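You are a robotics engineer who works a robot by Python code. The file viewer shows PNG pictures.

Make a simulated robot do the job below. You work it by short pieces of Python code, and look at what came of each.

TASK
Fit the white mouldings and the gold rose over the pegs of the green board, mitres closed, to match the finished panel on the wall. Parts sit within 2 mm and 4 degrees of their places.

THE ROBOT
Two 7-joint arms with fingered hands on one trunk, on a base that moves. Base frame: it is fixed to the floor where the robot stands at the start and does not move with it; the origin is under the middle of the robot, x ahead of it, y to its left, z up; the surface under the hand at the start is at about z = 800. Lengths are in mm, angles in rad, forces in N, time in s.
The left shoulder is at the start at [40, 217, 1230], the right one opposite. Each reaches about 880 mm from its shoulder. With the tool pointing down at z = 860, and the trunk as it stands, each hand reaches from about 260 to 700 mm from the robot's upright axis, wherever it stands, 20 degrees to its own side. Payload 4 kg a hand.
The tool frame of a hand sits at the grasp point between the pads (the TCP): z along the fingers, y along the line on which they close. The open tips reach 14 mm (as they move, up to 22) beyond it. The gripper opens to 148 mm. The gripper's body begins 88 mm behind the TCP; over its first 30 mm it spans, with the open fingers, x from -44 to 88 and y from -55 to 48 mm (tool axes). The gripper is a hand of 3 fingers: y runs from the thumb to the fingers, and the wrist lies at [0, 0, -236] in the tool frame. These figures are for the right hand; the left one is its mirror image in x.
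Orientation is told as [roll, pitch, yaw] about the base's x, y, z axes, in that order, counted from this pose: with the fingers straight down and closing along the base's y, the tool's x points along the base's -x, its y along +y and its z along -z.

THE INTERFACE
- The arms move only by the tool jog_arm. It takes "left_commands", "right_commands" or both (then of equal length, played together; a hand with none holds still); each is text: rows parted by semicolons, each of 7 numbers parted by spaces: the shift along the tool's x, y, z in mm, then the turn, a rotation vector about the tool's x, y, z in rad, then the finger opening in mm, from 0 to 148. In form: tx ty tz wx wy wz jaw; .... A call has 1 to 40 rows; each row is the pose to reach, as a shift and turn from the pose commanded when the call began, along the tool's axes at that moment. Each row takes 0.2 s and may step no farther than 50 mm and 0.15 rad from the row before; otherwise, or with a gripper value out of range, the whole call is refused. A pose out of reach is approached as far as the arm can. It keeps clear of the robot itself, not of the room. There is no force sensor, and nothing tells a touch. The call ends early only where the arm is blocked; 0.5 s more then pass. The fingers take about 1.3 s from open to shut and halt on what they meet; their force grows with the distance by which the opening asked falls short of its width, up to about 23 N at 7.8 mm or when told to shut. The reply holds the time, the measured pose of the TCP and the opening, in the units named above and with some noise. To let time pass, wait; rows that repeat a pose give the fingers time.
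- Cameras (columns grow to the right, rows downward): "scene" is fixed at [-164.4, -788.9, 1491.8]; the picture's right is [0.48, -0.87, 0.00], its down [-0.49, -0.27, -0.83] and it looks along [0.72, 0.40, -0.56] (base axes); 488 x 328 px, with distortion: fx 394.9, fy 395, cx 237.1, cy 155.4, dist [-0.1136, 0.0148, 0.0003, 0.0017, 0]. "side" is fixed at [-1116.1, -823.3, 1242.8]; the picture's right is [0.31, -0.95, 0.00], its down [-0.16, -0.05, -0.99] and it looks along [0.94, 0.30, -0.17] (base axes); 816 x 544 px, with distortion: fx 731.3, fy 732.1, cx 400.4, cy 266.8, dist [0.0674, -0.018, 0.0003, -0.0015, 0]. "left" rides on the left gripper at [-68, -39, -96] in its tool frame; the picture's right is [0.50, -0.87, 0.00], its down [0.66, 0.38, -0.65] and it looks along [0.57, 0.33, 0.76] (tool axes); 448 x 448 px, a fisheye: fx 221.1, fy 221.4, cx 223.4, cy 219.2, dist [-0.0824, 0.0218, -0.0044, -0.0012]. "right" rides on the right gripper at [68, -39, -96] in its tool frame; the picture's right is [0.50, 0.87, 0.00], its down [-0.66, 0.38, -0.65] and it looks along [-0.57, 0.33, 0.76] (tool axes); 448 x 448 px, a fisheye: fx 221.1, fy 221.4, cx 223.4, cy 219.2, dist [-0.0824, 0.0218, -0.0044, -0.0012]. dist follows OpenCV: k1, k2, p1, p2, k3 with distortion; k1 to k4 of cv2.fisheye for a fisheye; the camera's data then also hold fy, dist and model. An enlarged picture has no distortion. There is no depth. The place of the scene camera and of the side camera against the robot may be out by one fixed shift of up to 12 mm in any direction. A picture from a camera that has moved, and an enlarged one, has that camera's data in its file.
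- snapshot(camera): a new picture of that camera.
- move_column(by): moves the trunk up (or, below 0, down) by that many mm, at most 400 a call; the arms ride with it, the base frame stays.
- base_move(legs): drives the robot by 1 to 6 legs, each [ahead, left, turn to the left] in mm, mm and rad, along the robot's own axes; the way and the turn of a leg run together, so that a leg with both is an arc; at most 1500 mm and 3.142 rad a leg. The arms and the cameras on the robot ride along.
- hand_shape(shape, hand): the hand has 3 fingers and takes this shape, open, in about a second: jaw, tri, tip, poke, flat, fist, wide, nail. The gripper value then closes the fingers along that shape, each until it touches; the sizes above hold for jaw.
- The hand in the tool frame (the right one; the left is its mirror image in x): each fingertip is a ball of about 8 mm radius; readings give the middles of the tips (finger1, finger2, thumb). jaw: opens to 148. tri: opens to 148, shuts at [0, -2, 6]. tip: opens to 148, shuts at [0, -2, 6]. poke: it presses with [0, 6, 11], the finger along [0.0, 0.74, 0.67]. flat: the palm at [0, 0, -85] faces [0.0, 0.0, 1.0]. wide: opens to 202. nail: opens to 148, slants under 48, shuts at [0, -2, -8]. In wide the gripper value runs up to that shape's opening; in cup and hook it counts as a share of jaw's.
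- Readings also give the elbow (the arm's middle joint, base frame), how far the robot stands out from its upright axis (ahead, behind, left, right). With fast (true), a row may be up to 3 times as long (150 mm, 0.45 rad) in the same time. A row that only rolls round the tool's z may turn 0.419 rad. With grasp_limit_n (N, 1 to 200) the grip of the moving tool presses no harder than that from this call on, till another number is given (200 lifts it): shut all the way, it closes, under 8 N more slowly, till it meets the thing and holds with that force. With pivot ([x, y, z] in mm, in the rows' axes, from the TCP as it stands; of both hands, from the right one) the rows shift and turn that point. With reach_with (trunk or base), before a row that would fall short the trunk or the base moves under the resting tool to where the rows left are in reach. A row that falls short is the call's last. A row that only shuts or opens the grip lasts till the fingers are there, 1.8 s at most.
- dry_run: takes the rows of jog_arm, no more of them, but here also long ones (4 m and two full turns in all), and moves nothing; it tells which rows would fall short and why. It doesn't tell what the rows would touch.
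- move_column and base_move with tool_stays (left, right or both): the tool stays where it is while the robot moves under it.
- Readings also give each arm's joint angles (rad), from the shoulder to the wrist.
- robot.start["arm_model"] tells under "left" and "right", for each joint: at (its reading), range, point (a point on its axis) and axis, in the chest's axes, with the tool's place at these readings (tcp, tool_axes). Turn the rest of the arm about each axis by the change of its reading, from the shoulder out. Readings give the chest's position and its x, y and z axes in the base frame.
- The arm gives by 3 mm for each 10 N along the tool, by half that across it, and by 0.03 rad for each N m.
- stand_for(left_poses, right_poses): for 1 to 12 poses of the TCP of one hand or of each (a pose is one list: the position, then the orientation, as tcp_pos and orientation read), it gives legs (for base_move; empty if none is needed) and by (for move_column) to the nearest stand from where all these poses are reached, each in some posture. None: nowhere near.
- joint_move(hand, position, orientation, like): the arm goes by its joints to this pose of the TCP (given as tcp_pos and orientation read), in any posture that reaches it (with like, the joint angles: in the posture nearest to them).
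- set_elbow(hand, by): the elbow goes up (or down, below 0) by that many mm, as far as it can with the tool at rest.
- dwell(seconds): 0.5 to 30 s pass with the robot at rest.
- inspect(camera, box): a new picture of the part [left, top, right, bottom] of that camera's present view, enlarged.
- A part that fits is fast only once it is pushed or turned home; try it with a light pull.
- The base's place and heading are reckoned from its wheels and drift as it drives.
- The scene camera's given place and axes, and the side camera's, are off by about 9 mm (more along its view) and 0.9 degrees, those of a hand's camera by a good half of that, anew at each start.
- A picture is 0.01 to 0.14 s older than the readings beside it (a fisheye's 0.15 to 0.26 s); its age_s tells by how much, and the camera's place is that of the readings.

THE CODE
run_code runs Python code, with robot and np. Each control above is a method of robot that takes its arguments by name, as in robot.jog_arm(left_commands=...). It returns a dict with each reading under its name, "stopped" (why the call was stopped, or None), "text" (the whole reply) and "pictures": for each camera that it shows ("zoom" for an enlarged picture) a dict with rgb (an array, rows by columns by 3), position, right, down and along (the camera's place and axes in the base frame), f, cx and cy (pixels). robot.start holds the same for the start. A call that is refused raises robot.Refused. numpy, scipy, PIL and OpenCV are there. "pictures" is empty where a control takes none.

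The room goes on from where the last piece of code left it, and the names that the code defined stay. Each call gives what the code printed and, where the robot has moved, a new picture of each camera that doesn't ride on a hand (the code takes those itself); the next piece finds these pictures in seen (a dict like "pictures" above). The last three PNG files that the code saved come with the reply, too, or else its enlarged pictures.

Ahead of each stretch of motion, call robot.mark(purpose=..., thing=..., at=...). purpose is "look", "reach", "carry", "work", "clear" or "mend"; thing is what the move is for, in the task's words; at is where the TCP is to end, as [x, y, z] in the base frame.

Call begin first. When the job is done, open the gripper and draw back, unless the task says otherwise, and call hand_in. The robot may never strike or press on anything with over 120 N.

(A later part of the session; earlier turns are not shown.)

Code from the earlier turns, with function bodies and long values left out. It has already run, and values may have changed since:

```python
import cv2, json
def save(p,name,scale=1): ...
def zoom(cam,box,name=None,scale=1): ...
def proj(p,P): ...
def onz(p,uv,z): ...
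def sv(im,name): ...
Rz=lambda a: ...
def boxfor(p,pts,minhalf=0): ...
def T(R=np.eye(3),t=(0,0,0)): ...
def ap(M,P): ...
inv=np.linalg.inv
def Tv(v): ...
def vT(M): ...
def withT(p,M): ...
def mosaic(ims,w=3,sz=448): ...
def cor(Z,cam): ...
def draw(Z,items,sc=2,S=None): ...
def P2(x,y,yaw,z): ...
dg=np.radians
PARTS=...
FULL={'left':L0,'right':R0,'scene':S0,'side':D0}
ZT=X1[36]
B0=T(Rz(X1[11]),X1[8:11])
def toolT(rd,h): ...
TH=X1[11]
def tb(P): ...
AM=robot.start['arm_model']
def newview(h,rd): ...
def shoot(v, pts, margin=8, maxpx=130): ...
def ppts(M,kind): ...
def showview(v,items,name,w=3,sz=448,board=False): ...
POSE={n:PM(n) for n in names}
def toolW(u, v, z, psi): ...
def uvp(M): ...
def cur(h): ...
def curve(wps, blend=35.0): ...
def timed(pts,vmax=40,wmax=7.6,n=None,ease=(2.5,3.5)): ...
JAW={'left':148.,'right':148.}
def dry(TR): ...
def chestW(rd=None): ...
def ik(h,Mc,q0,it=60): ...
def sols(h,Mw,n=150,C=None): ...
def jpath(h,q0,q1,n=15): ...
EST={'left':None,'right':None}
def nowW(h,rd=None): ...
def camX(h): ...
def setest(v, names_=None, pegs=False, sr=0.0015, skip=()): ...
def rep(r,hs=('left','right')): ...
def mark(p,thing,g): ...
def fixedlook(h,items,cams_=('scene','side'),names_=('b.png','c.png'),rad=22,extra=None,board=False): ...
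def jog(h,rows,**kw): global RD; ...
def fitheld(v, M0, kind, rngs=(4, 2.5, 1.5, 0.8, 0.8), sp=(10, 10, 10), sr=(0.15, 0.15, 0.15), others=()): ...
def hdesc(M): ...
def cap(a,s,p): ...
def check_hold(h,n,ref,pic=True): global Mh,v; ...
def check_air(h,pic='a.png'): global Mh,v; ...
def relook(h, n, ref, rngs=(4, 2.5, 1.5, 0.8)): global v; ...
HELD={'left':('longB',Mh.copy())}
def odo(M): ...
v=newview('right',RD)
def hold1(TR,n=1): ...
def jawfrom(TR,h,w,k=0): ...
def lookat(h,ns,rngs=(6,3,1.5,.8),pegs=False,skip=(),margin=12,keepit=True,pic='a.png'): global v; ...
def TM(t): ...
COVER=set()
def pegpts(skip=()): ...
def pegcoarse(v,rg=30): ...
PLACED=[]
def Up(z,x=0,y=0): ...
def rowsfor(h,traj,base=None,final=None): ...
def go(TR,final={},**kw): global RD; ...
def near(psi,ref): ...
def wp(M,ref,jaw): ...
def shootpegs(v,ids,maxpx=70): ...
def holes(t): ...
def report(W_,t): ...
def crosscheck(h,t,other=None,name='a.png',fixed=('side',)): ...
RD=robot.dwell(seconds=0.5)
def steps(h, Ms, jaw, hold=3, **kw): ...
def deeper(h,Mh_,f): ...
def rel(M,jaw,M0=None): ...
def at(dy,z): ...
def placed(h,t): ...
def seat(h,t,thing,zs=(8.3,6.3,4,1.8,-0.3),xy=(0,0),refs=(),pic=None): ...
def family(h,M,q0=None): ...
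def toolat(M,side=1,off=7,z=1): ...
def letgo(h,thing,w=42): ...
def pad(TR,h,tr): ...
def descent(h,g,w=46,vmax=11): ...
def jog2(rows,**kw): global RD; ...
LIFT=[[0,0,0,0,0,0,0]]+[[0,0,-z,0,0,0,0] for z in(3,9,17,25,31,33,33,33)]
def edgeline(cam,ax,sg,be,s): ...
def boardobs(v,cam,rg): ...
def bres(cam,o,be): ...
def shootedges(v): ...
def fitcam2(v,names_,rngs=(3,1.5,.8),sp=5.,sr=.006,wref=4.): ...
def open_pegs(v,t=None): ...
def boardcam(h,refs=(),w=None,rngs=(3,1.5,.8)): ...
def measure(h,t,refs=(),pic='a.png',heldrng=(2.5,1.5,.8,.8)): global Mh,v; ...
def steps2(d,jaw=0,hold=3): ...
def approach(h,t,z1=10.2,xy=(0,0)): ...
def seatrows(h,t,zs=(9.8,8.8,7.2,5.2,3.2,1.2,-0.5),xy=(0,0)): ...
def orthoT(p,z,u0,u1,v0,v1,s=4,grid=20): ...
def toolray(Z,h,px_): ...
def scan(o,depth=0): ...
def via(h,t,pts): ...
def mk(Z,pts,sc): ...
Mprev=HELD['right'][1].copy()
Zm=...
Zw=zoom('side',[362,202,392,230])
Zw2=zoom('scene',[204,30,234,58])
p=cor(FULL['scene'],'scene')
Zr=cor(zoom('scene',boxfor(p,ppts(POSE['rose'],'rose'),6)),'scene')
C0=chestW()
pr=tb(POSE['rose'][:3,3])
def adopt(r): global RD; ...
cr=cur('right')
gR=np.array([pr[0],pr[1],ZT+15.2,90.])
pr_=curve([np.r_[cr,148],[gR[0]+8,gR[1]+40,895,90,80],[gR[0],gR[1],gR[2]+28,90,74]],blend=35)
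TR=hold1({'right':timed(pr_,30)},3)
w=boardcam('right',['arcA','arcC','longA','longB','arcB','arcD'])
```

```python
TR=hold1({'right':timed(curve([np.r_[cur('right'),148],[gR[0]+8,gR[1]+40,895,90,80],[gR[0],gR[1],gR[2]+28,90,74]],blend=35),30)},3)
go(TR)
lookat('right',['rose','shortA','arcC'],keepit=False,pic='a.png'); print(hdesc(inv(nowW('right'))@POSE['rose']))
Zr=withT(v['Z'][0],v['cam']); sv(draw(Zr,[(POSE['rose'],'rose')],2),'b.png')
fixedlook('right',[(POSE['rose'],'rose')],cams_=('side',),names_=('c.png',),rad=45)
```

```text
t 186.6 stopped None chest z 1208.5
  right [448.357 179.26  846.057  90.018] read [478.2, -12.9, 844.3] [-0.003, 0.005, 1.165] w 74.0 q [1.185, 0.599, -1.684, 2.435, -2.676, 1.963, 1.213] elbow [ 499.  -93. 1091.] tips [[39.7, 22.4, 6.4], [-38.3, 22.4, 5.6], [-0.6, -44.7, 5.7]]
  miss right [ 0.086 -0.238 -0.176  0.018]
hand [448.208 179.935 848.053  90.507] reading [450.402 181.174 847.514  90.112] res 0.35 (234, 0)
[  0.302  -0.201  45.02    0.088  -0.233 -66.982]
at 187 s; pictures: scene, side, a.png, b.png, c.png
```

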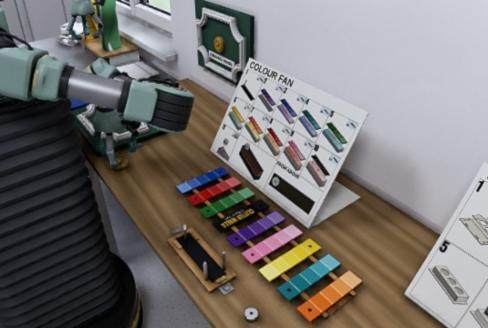

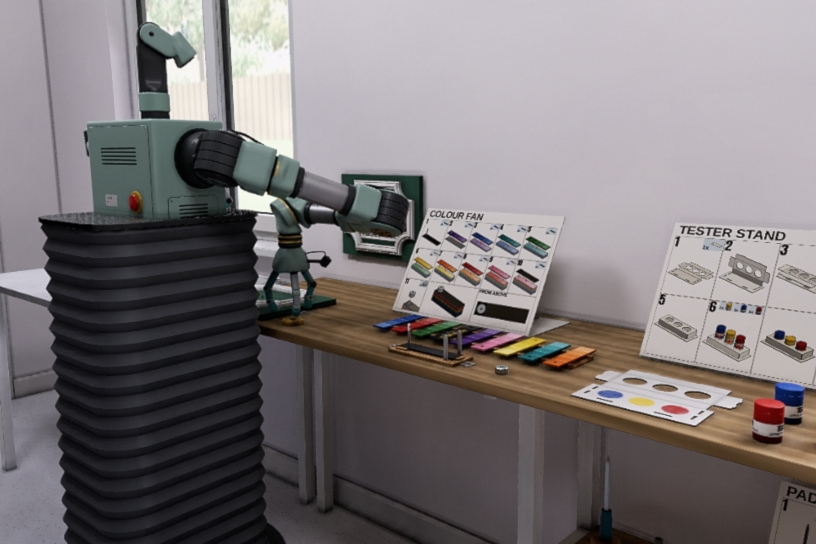

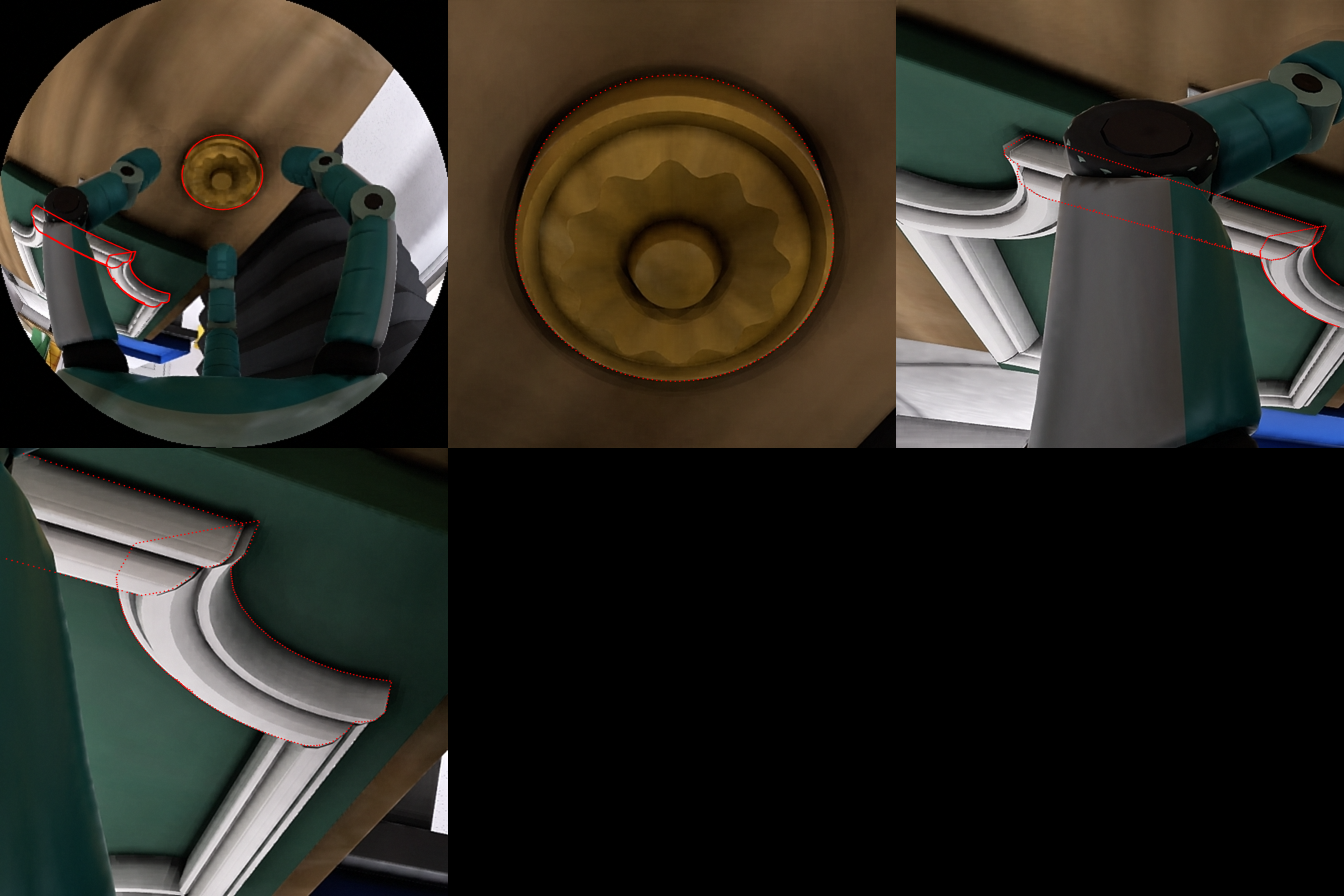

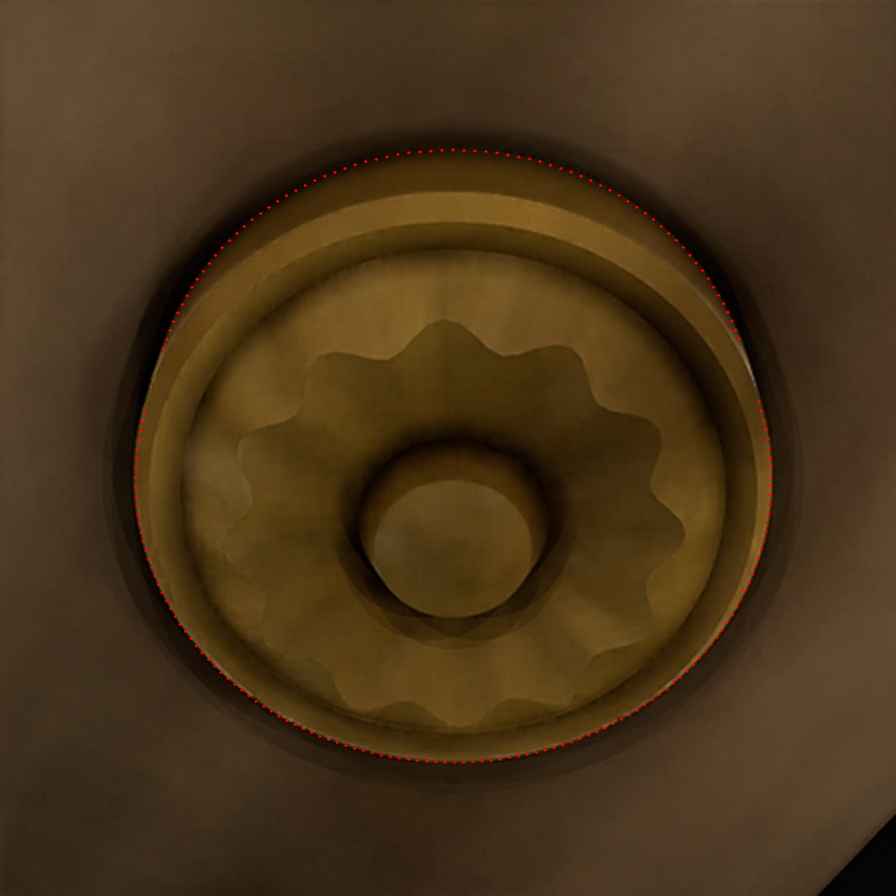

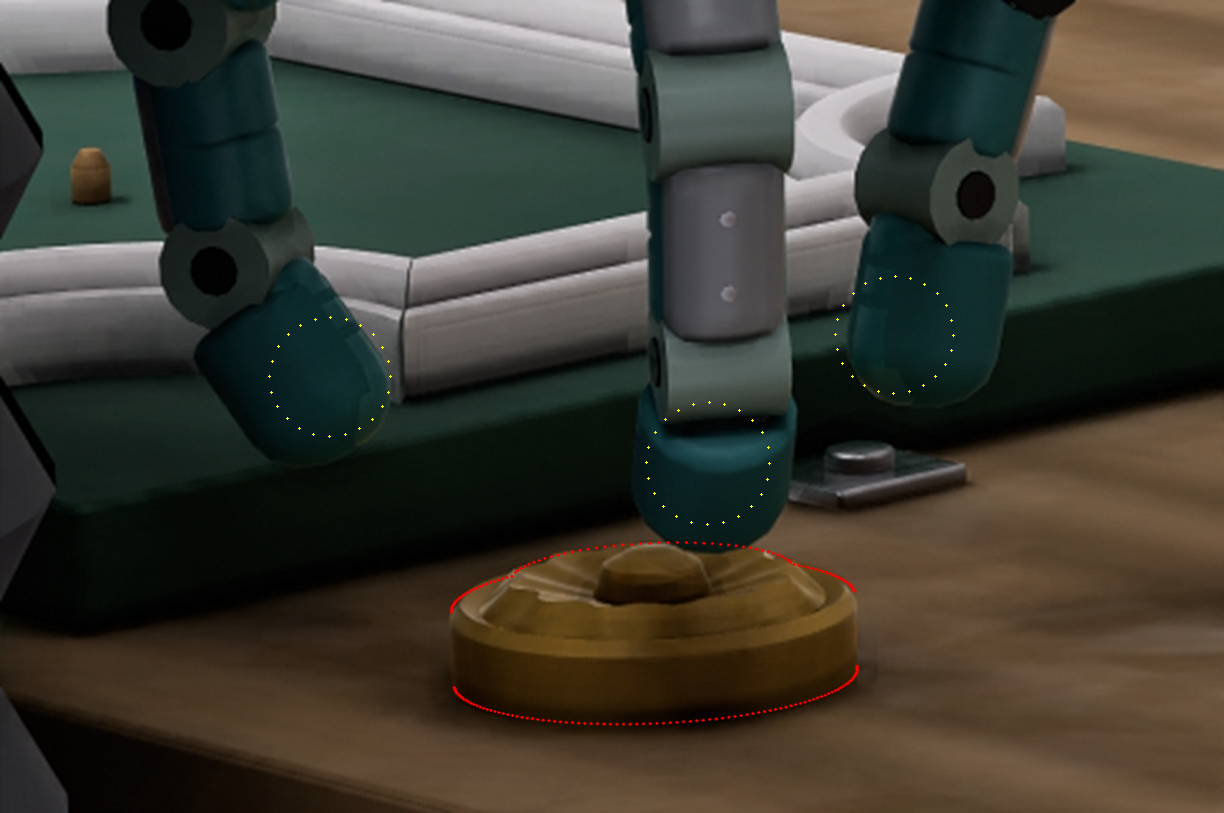

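```python
def petals(Z,M,zs=(14,15,16,17,18),r0=13.,r1=23.):
    # angle (deg, part frame, mod 30) of the petal tips, from the 12-fold ridge line
    g=cv2.GaussianBlur(Z['rgb'].astype(np.float32).mean(2),(0,0),1.0); A=np.radians(np.arange(0,360,1.)); Rr=np.arange(r0,r1,.1); best=[]
    for z in zs:
        P=np.stack([Rr[:,None]*np.cos(A),Rr[:,None]*np.sin(A),np.full((len(Rr),360),float(z))],-1); q=proj(Z,ap(M,P.reshape(-1,3))).astype(np.float32).reshape(len(Rr),360,2)
        I=cv2.remap(g,q[...,0],q[...,1],cv2.INTER_LINEAR); Gd=np.sqrt(np.hypot(np.gradient(I,axis=0)/.1,np.gradient(I,axis=1)/.3))
        for rm in np.arange(15.5,20,.25):
            for am in(.6,.9,1.2,1.5):
                for ph in np.arange(0,30,.5):
                    k=np.round((rm+am*np.cos(12*(A-dg(ph)))-r0)/.1).astype(int); best.append((Gd[k,np.arange(360)].mean(),z,rm,am,ph))
    best.sort(reverse=True); return best[0]
tp=np.array([(445,320),(565,346),(655,420),(685,530),(325,353),(243,435),(222,550),(455,727)])/2-.25
for z_ in(15,17):
    P=np.array([np.ravel(onz(Zr,q,ZT+z_)) for q in tp]); d=tb(P)[:,:2]-pr[:2]; print(z_,np.round(np.hypot(*d.T),1),np.round(np.degrees(np.arctan2(d[:,1],d[:,0]))%30,1))
M0_=T(Rz(TH),POSE['rose'][:3,3]); print(petals(Zr,M0_))
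gR=np.array([pr[0],pr[1],ZT+15.4,90.3])
tr=timed(curve([np.r_[cur('right'),74],[gR[0],gR[1],gR[2]+15,gR[3],72],[*gR,70]],blend=5),9)
go(hold1({'right':tr},3))
lookat('right',['rose','shortA','arcC'],keepit=False,pic='a.png'); print(hdesc(inv(nowW('right'))@POSE['rose']))
fixedlook('right',[(POSE['rose'],'rose')],cams_=('side',),names_=('c.png',),rad=25)
```

```text
15 [19.3 19.2 19.3 19.1 19.4 19.3 19.3 19.1] [ 1.9  3.8  5.   3.6  0.6 29.5  1.9  0.4]
17 [20.2 20.  19.7 18.9 20.1 19.7 19.  17.6] [ 1.9  5.3  7.8  7.2 28.8 26.5 28.3  0.3]
(np.float32(4.778076), 15, np.float64(18.0), 1.2, np.float64(2.0))
t 188.9 stopped None chest z 1208.5
  right [447.748 180.632 819.157  90.105] read [478.2, -12.2, 815.4] [-0.004, 0.003, 1.158] w 70.2 q [1.126, 0.609, -1.719, 2.386, -2.737, 1.911, 1.206] elbow [ 488.  -95. 1072.] tips [[36.4, 21.2, 6.0], [-36.5, 22.3, 5.2], [-0.2, -43.5, 5.9]]
  miss right [-0.523  1.134  0.723 -0.195]
hand [448.387 178.625 818.817  90.075] reading [450.124 181.817 818.614  89.711] res 0.32 (210, 0)
[ -0.869   0.096  15.784  -0.038  -0.054 -66.55 ]
at 189 s; pictures: scene, side, a.png, c.png
```

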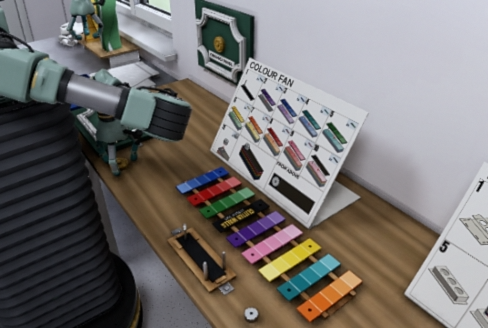

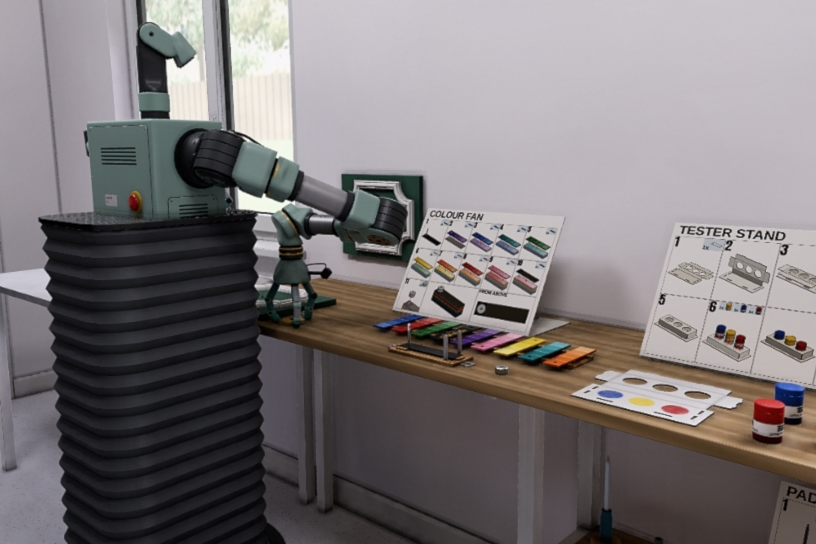

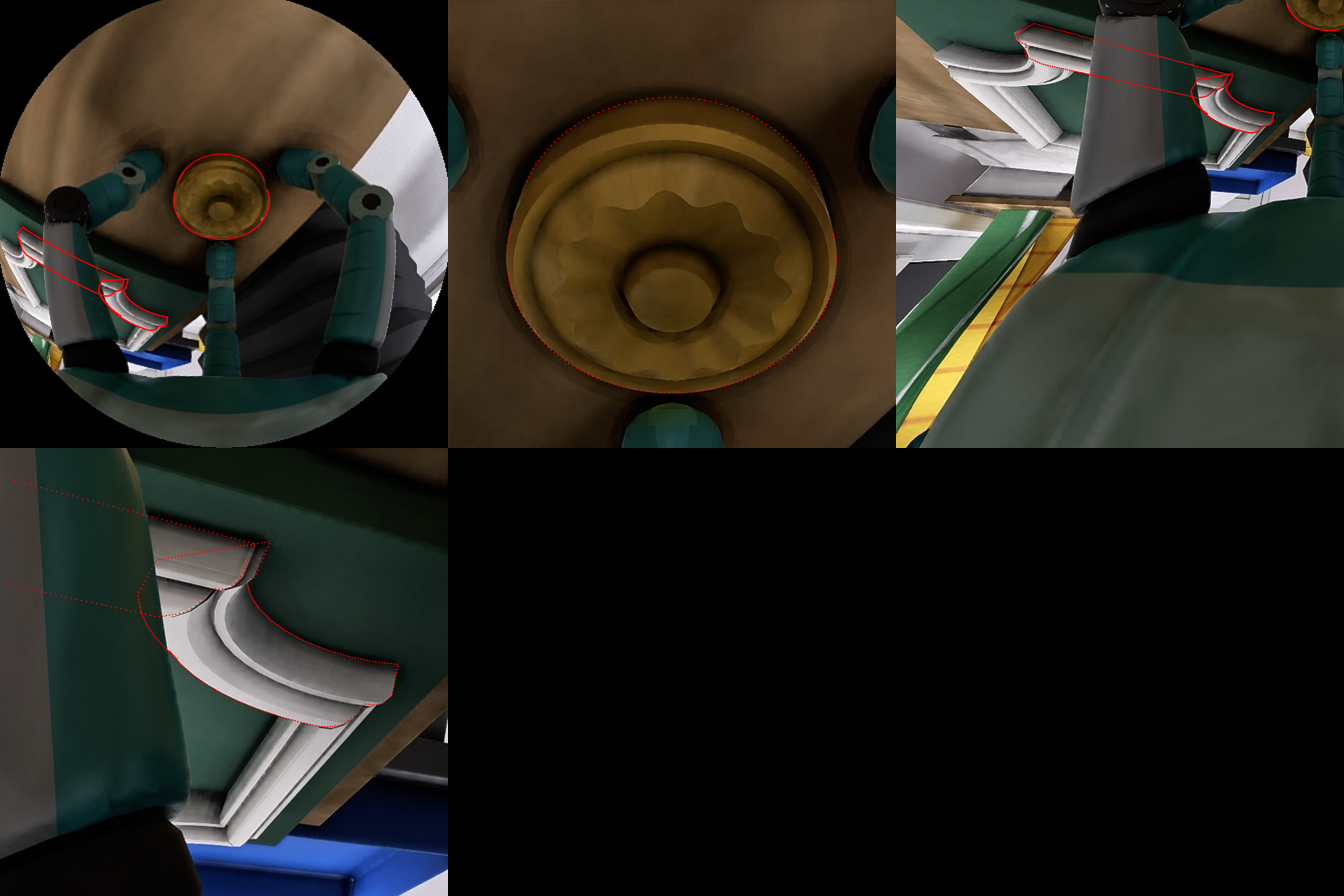

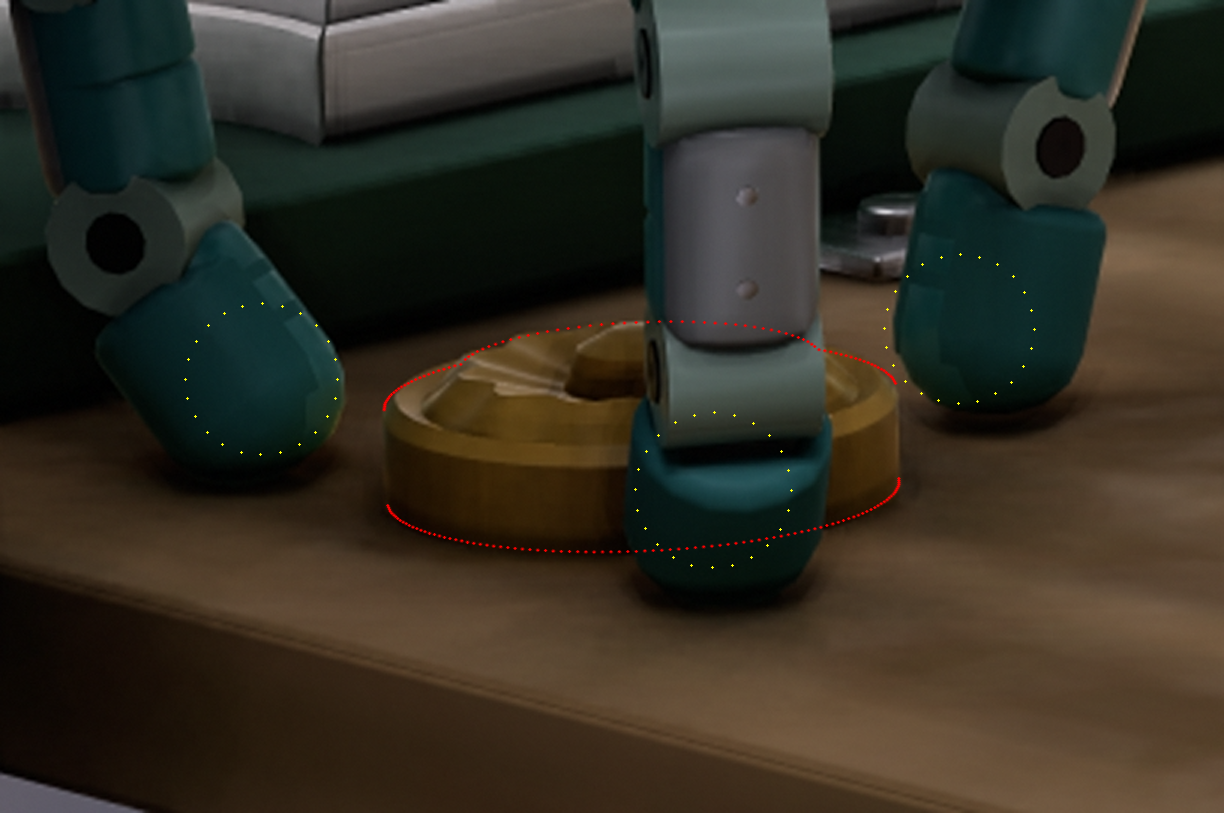

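```python
POSE['rose']=T(Rz(TH+dg(2.0)),POSE['rose'][:3,3])
M_=inv(nowW('right')@T(t=[0,0,.7]))@POSE['rose']; M_[:2,3]*=.4; HELD['right']=('rose',M_)
mark('carry','gold rose',[541.3,424.2,837])
jog('right',[[0,0,.7,0,0,0,66],[0,0,.7,0,0,0,0]]+LIFT[1:],grasp_limit_n=5)
v=newview('right',RD); E=nowW('right'); v['cam']=E@camX('right'); shoot(v,ppts(E@M_,'rose'),14,200)
Mh,sd,m,cnt=fitheld(v,M_,'rose',sr=(.03,.03,1e-4)); print(hdesc(Mh),hdesc(M_),m,cnt,sd); HELD['right']=('rose',Mh)
Zr=withT(v['Z'][0],camX('right')); sv(mosaic([draw(withT(Z,camX('right')),[(Mh,'rose')],2) for Z in [v['full']]+v['Z']],2,896),'a.png'); print(petals(Zr,Mh))
fixedlook('right',[(E@Mh,'rose')],cams_=('side',),names_=('c.png',),rad=25)
```

```text
t 191.7 stopped None chest z 1208.5
  right [447.452 178.04  850.721  90.074] read [477.0, -12.2, 847.3] [-0.006, 0.001, 1.158] w 48.1 q [1.187, 0.606, -1.676, 2.443, -2.674, 1.969, 1.218] elbow [ 499.  -93. 1089.] tips [[29.0, 17.1, 5.5], [-28.0, 15.8, 6.6], [0.1, -32.3, 5.7]]
[  1.251   0.005  16.032   0.136  -0.026 -88.074] [ -0.348   0.039  15.084  -0.016  -0.064 -88.075] 0.31402930017473457 86 [0.076 0.122 0.192 0.007 0.007 0.   ]
(np.float32(5.0089803), 15, np.float64(18.0), 1.2, np.float64(4.0))
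at 192 s; pictures: scene, side, a.png, c.png
```

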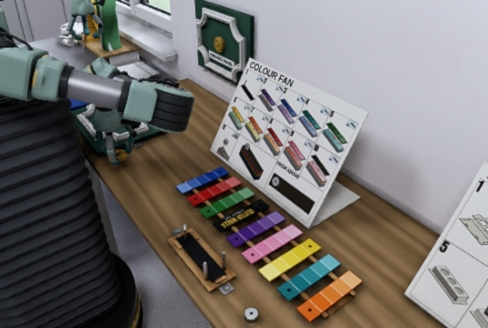

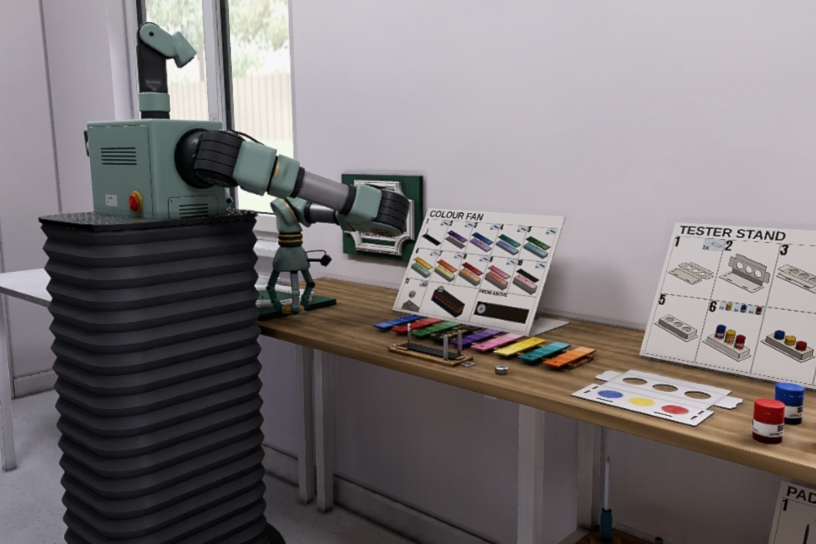

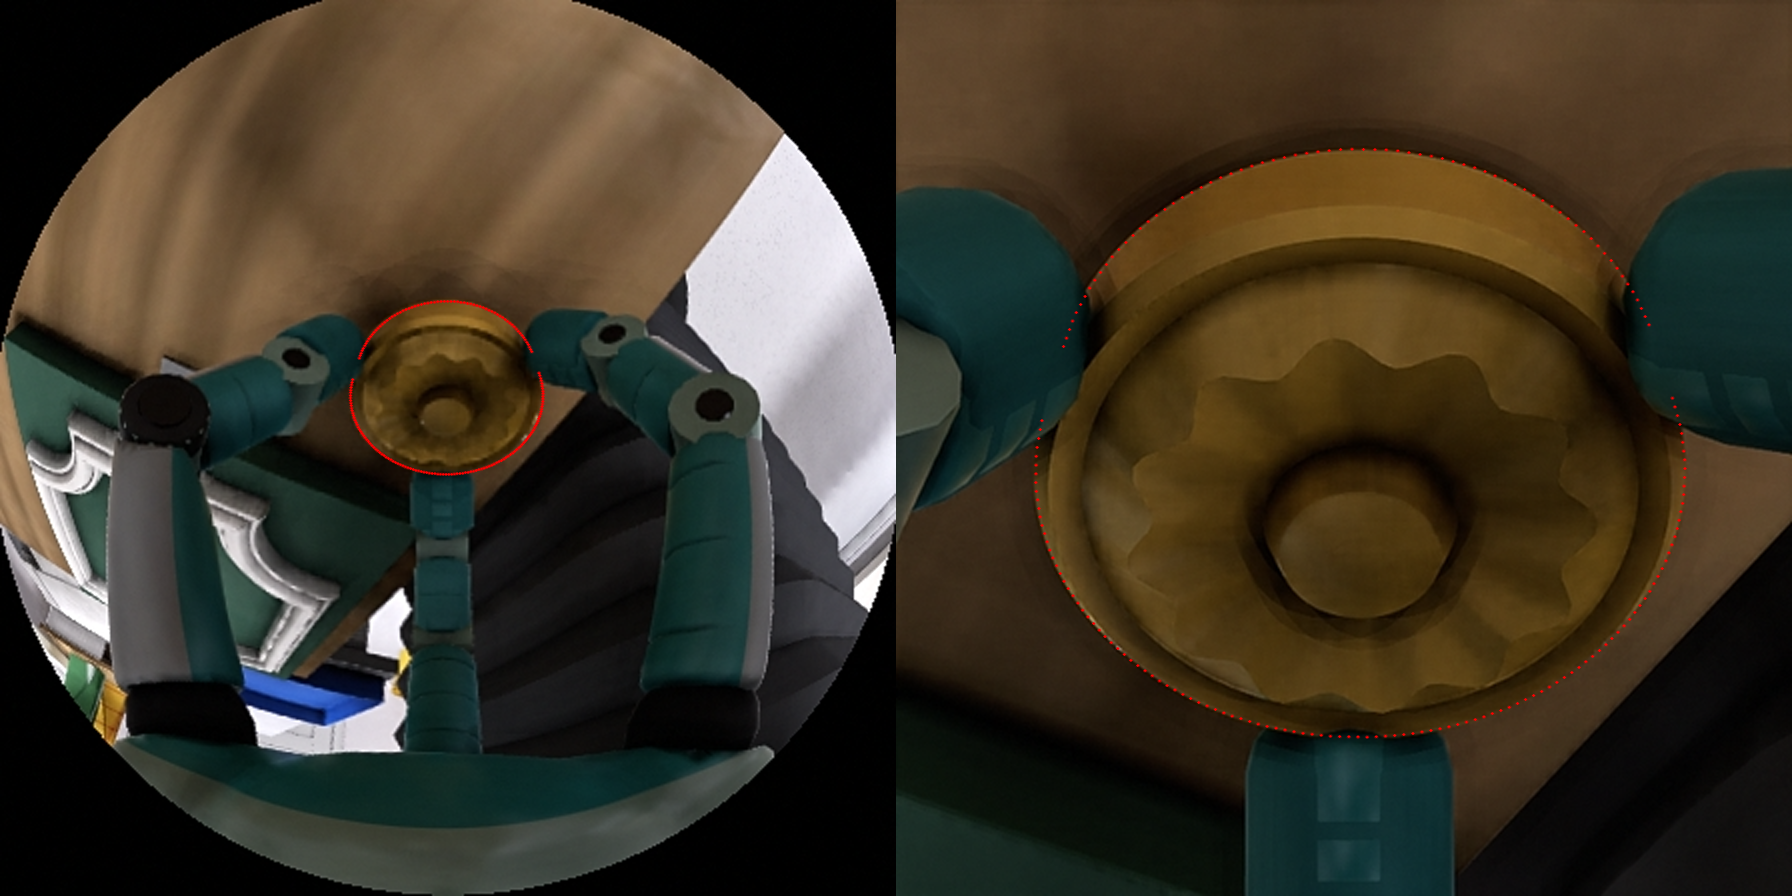

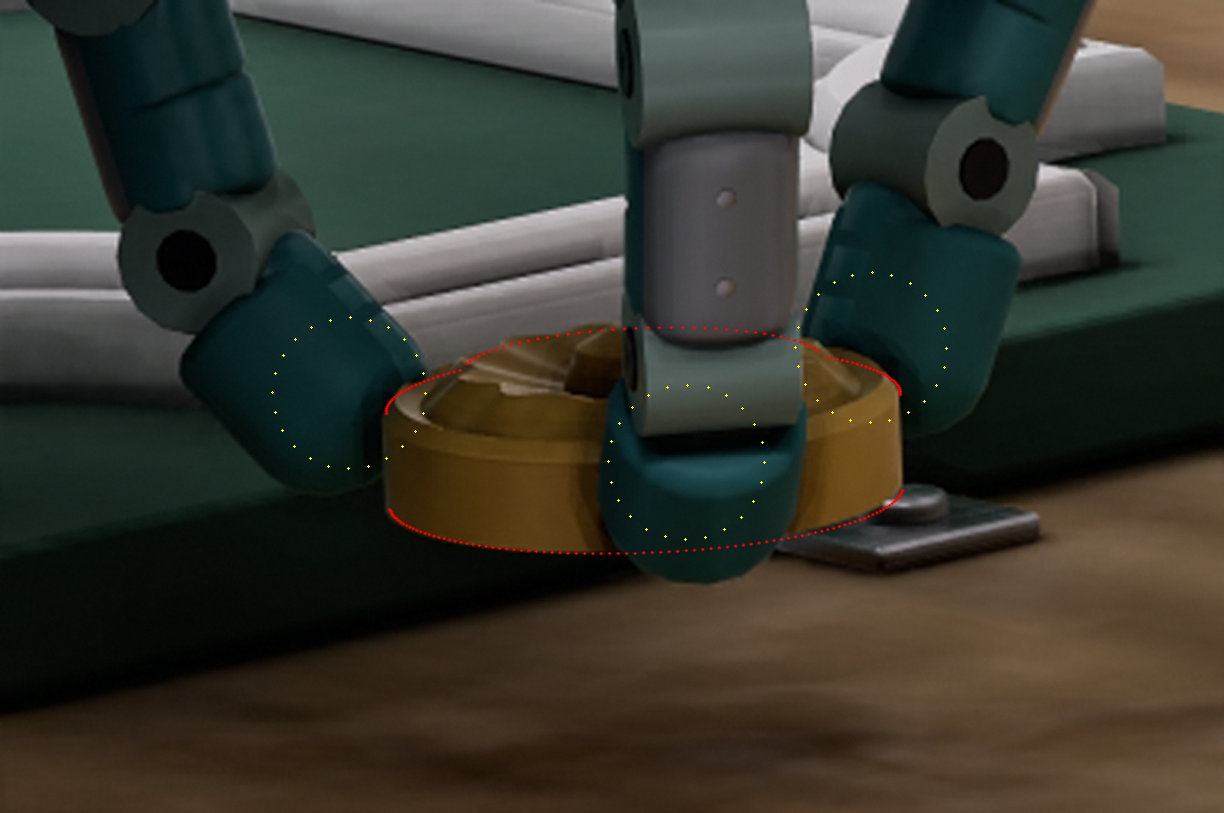

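```python
Mh=Mh@T(Rz(dg(4.0))); HELD['right']=('rose',Mh)
HR=TM('rose')@Up(13)@inv(Mh); hr=wp(HR,90,0); cr=cur('right'); print(hr)
pr_=curve([np.r_[cr,0],[cr[0]+14,cr[1]+26,885,cr[3],0],[hr[0]-8,hr[1]-20,882,hr[3],0],hr],blend=24)
TR=hold1({'right':timed(pr_,24)},3); print(np.round(TR['right'][:,:4]).tolist()); r=dry(TR)
if 'every row is in reach' in r['text']:
    go(TR,final={'right':HR})
    COVER.add(16)
    measure('right','rose',['longA','longB','arcA','arcB','shortB'],pic='a.png'); print(petals(withT(v['Z'][0],camX('right')),HELD['right'][1]))
    fixedlook('right',[(EST['right']@HELD['right'][1],'rose')],rad=30,extra=ap(B0,np.array([[0,0,-5.]])))
```

```text
[np.float64(541.4686618507682), np.float64(425.44899617028153), np.float64(850.5049562582781), np.float64(84.0744689209667), 0]
[[449.0, 181.0, 854.0, 90.0], [453.0, 188.0, 864.0, 90.0], [460.0, 202.0, 878.0, 90.0], [468.0, 222.0, 885.0, 90.0], [475.0, 243.0, 884.0, 89.0], [483.0, 264.0, 884.0, 88.0], [491.0, 285.0, 884.0, 88.0], [498.0, 307.0, 883.0, 87.0], [506.0, 328.0, 883.0, 86.0], [513.0, 349.0, 883.0, 86.0], [521.0, 370.0, 883.0, 85.0], [528.0, 391.0, 882.0, 85.0], [535.0, 409.0, 873.0, 84.0], [539.0, 419.0, 861.0, 84.0], [541.0, 424.0, 853.0, 84.0], [541.0, 425.0, 851.0, 84.0], [541.0, 425.0, 851.0, 84.0], [541.0, 425.0, 851.0, 84.0], [541.0, 425.0, 851.0, 84.0]]
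19 rows: every row is in reach
right fingertips at the last pose, as now bent (base frame): [[634.0, 159.0, 841.0], [663.0, 208.0, 841.0], [691.0, 160.0, 841.0]]
t 195.6 stopped None chest z 1205.6
  right [542.415 426.228 850.136  84.229] read [663.8, 176.8, 846.4] [-0.002, -0.001, 1.056] w 48.0 q [1.258, -0.077, -1.609, 1.6, -2.501, 1.904, 1.19] elbow [ 547.  149. 1098.] tips [[29.0, 17.1, 5.5], [-28.0, 15.8, 6.6], [0.1, -32.3, 5.7]]
  miss right [ 0.946  0.779 -0.369  0.155]
  right tcp sd 0.55 pegs [] edges [(0, 1, 23, -0.17), (0, 1, 3, -0.2), (0, -1, 13, 0.06), (0, -1, 8, -0.11), (0, -1, 23, -0.15), (0, -1, 45, 0.23), (0, 1, 25, -0.15), (0, 1, 16, -0.18), (0, -1, 13, -0.23)] refs [('longB', 37, 0.22), ('longB', 6, 0.52), ('arcB', 78, 0.18), ('shortB', 27, 0.17), ('longA', 11, 0.18), ('arcA', 34, 0.2), ('shortB', 43, 0.08), ('longA', 15, 0.09), ('longA', 40, 0.07), ('arcA', 13, 0.31), ('longA', 83, 0.15), ('arcA', 22, 0.15), ('longB', 43, 0.33), ('longB', 53, 0.22), ('arcB', 8, 0.58), ('longA', 13, 0.03), ('arcA', 32, 0.29), ('shortB', 11, 0.2), ('longB', 4, 0.57), ('arcB', 76, 0.25), ('shortB', 17, 0.23), ('arcB', 74, 0.22), ('shortB', 73, 0.14)]
in hand [  1.301   0.116  15.909   1.14    0.043 -84.074] 0.29 85 | hand [543.418 426.629 850.527  83.748] reading [545.56  428.92  849.614  83.867]
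 part vs place: shift [ 1.933  1.224 13.137] rot deg [ 1.296 -0.309 -0.323] holes [[1.93, 1.22, 13.14]]
(np.float32(6.213827), 15, np.float64(18.0), 1.2, np.float64(0.0))
at 196 s; pictures: scene, side, a.png, b.png, c.png
```

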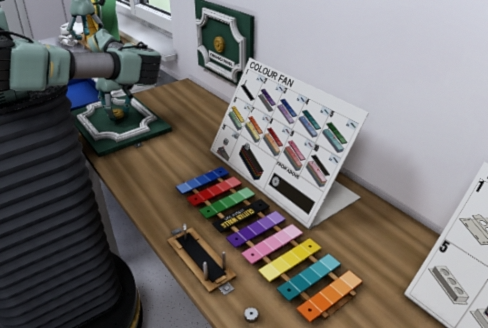

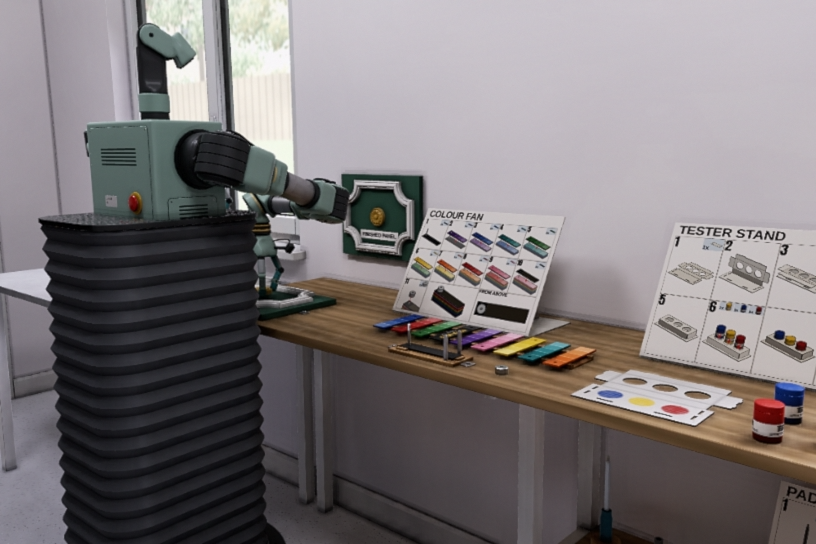

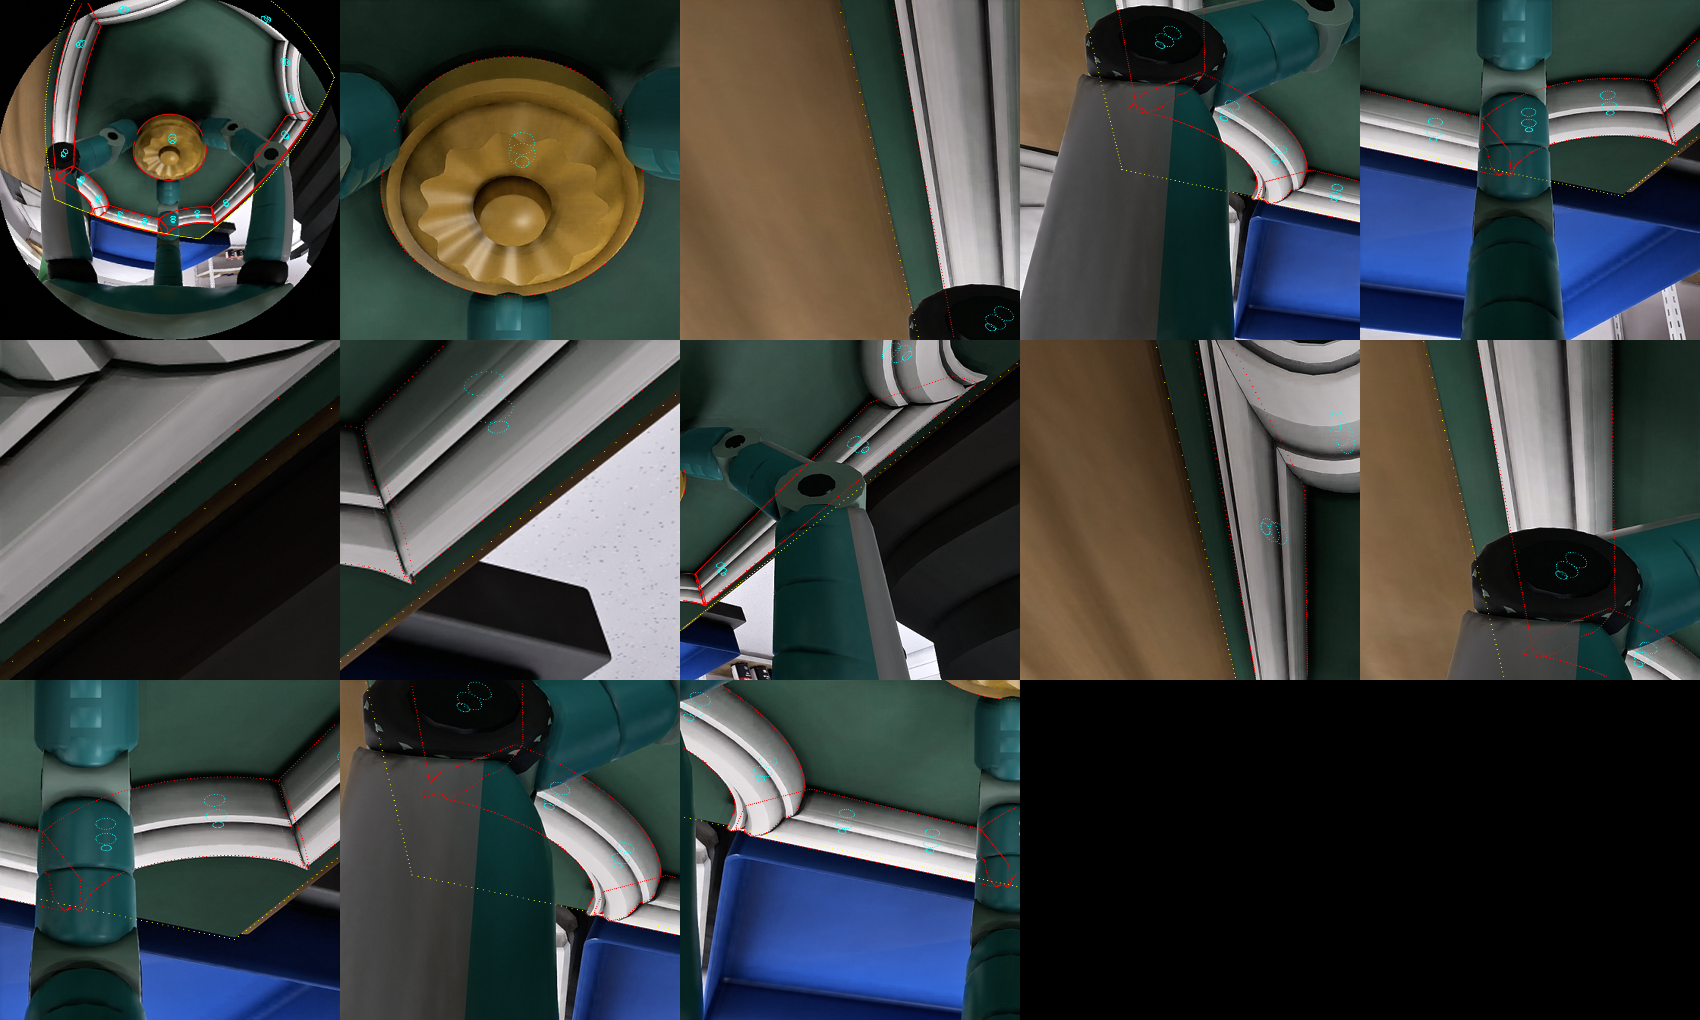

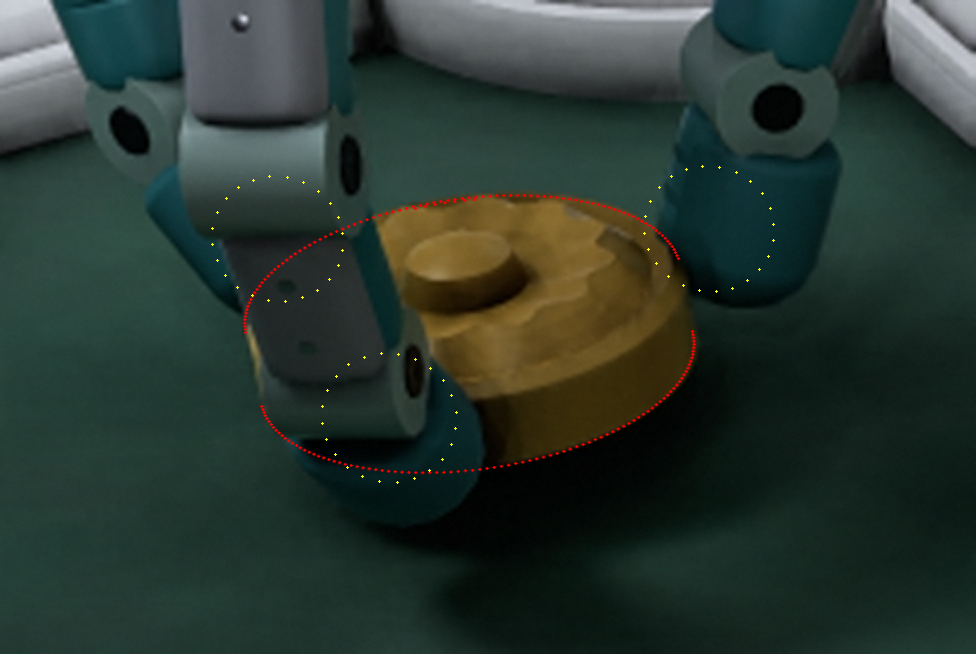

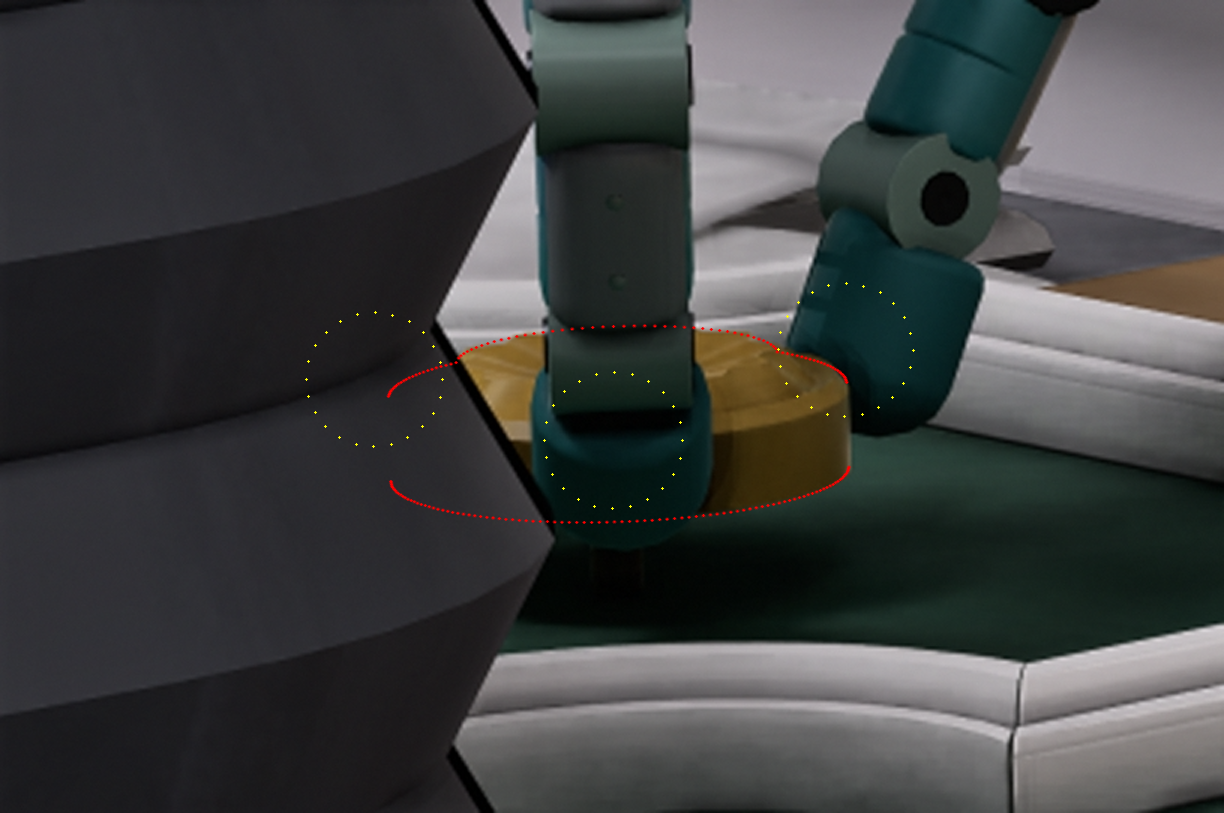

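```python
Mr=Mh@Tv(vT(inv(Mh)@HELD['right'][1])*np.array([.6,.6,.6,.3,.3,0])); HELD['right']=('rose',Mr)
steps('right',approach('right','rose',10.2),0)
measure('right','rose',['longA','longB','arcA','arcB','shortB'],pic=None); HELD['right']=('rose',Mr); report(EST['right']@Mr,'rose')
fixedlook('right',[(EST['right']@Mr,'rose')],rad=30,extra=ap(B0,np.array([[0,0,-5.]])))
```

```text
t 196.9 stopped None chest z 1205.6
  right [539.179 424.374 847.105  83.742] read [659.0, 176.4, 843.0] [0.0, 0.027, 1.056] w 47.9 q [1.265, -0.089, -1.623, 1.587, -2.494, 1.92, 1.183] elbow [ 544.  149. 1102.] tips [[29.0, 17.1, 5.5], [-26.5, 16.8, 5.0], [-0.1, -30.9, 6.5]]
  right tcp sd 0.51 pegs [] edges [(0, 1, 21, -0.21), (0, 1, 6, -0.31), (0, -1, 14, -0.16), (0, -1, 12, -0.09), (0, -1, 23, -0.11), (0, -1, 16, -0.02), (0, -1, 33, -0.01), (0, 1, 25, -0.03), (0, 1, 20, -0.26), (0, -1, 14, 0.06), (0, 1, 4, -0.32)] refs [('longB', 27, 0.19), ('arcB', 67, 0.25), ('shortB', 40, 0.13), ('longA', 15, 0.01), ('arcA', 30, 0.14), ('shortB', 37, 0.06), ('longA', 17, 0.06), ('longA', 42, 0.06), ('arcA', 10, 0.17), ('longA', 32, 0.13), ('longA', 48, 0.1), ('arcA', 17, 0.15), ('longB', 45, 0.39), ('longB', 51, 0.19), ('arcB', 7, 0.39), ('longA', 15, 0.17), ('arcA', 29, 0.09), ('shortB', 15, 0.1), ('arcB', 67, 0.23), ('shortB', 17, 0.3), ('arcB', 65, 0.32), ('shortB', 72, 0.11)]
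in hand [  1.329   0.156  15.867   1.309  -0.097 -84.077] 0.27 86 | hand [541.309 424.236 848.121  83.715] reading [541.312 426.65  846.214  83.867]
 part vs place: shift [-0.279 -1.595 10.81 ] rot deg [ 0.01  -0.241 -0.355] holes [[-0.28, -1.59, 10.81]]
 part vs place: shift [-0.236 -1.573 10.768] rot deg [-0.159 -0.101 -0.355] holes [[-0.24, -1.57, 10.77]]
at 197 s; pictures: scene, side, b.png, c.png
```

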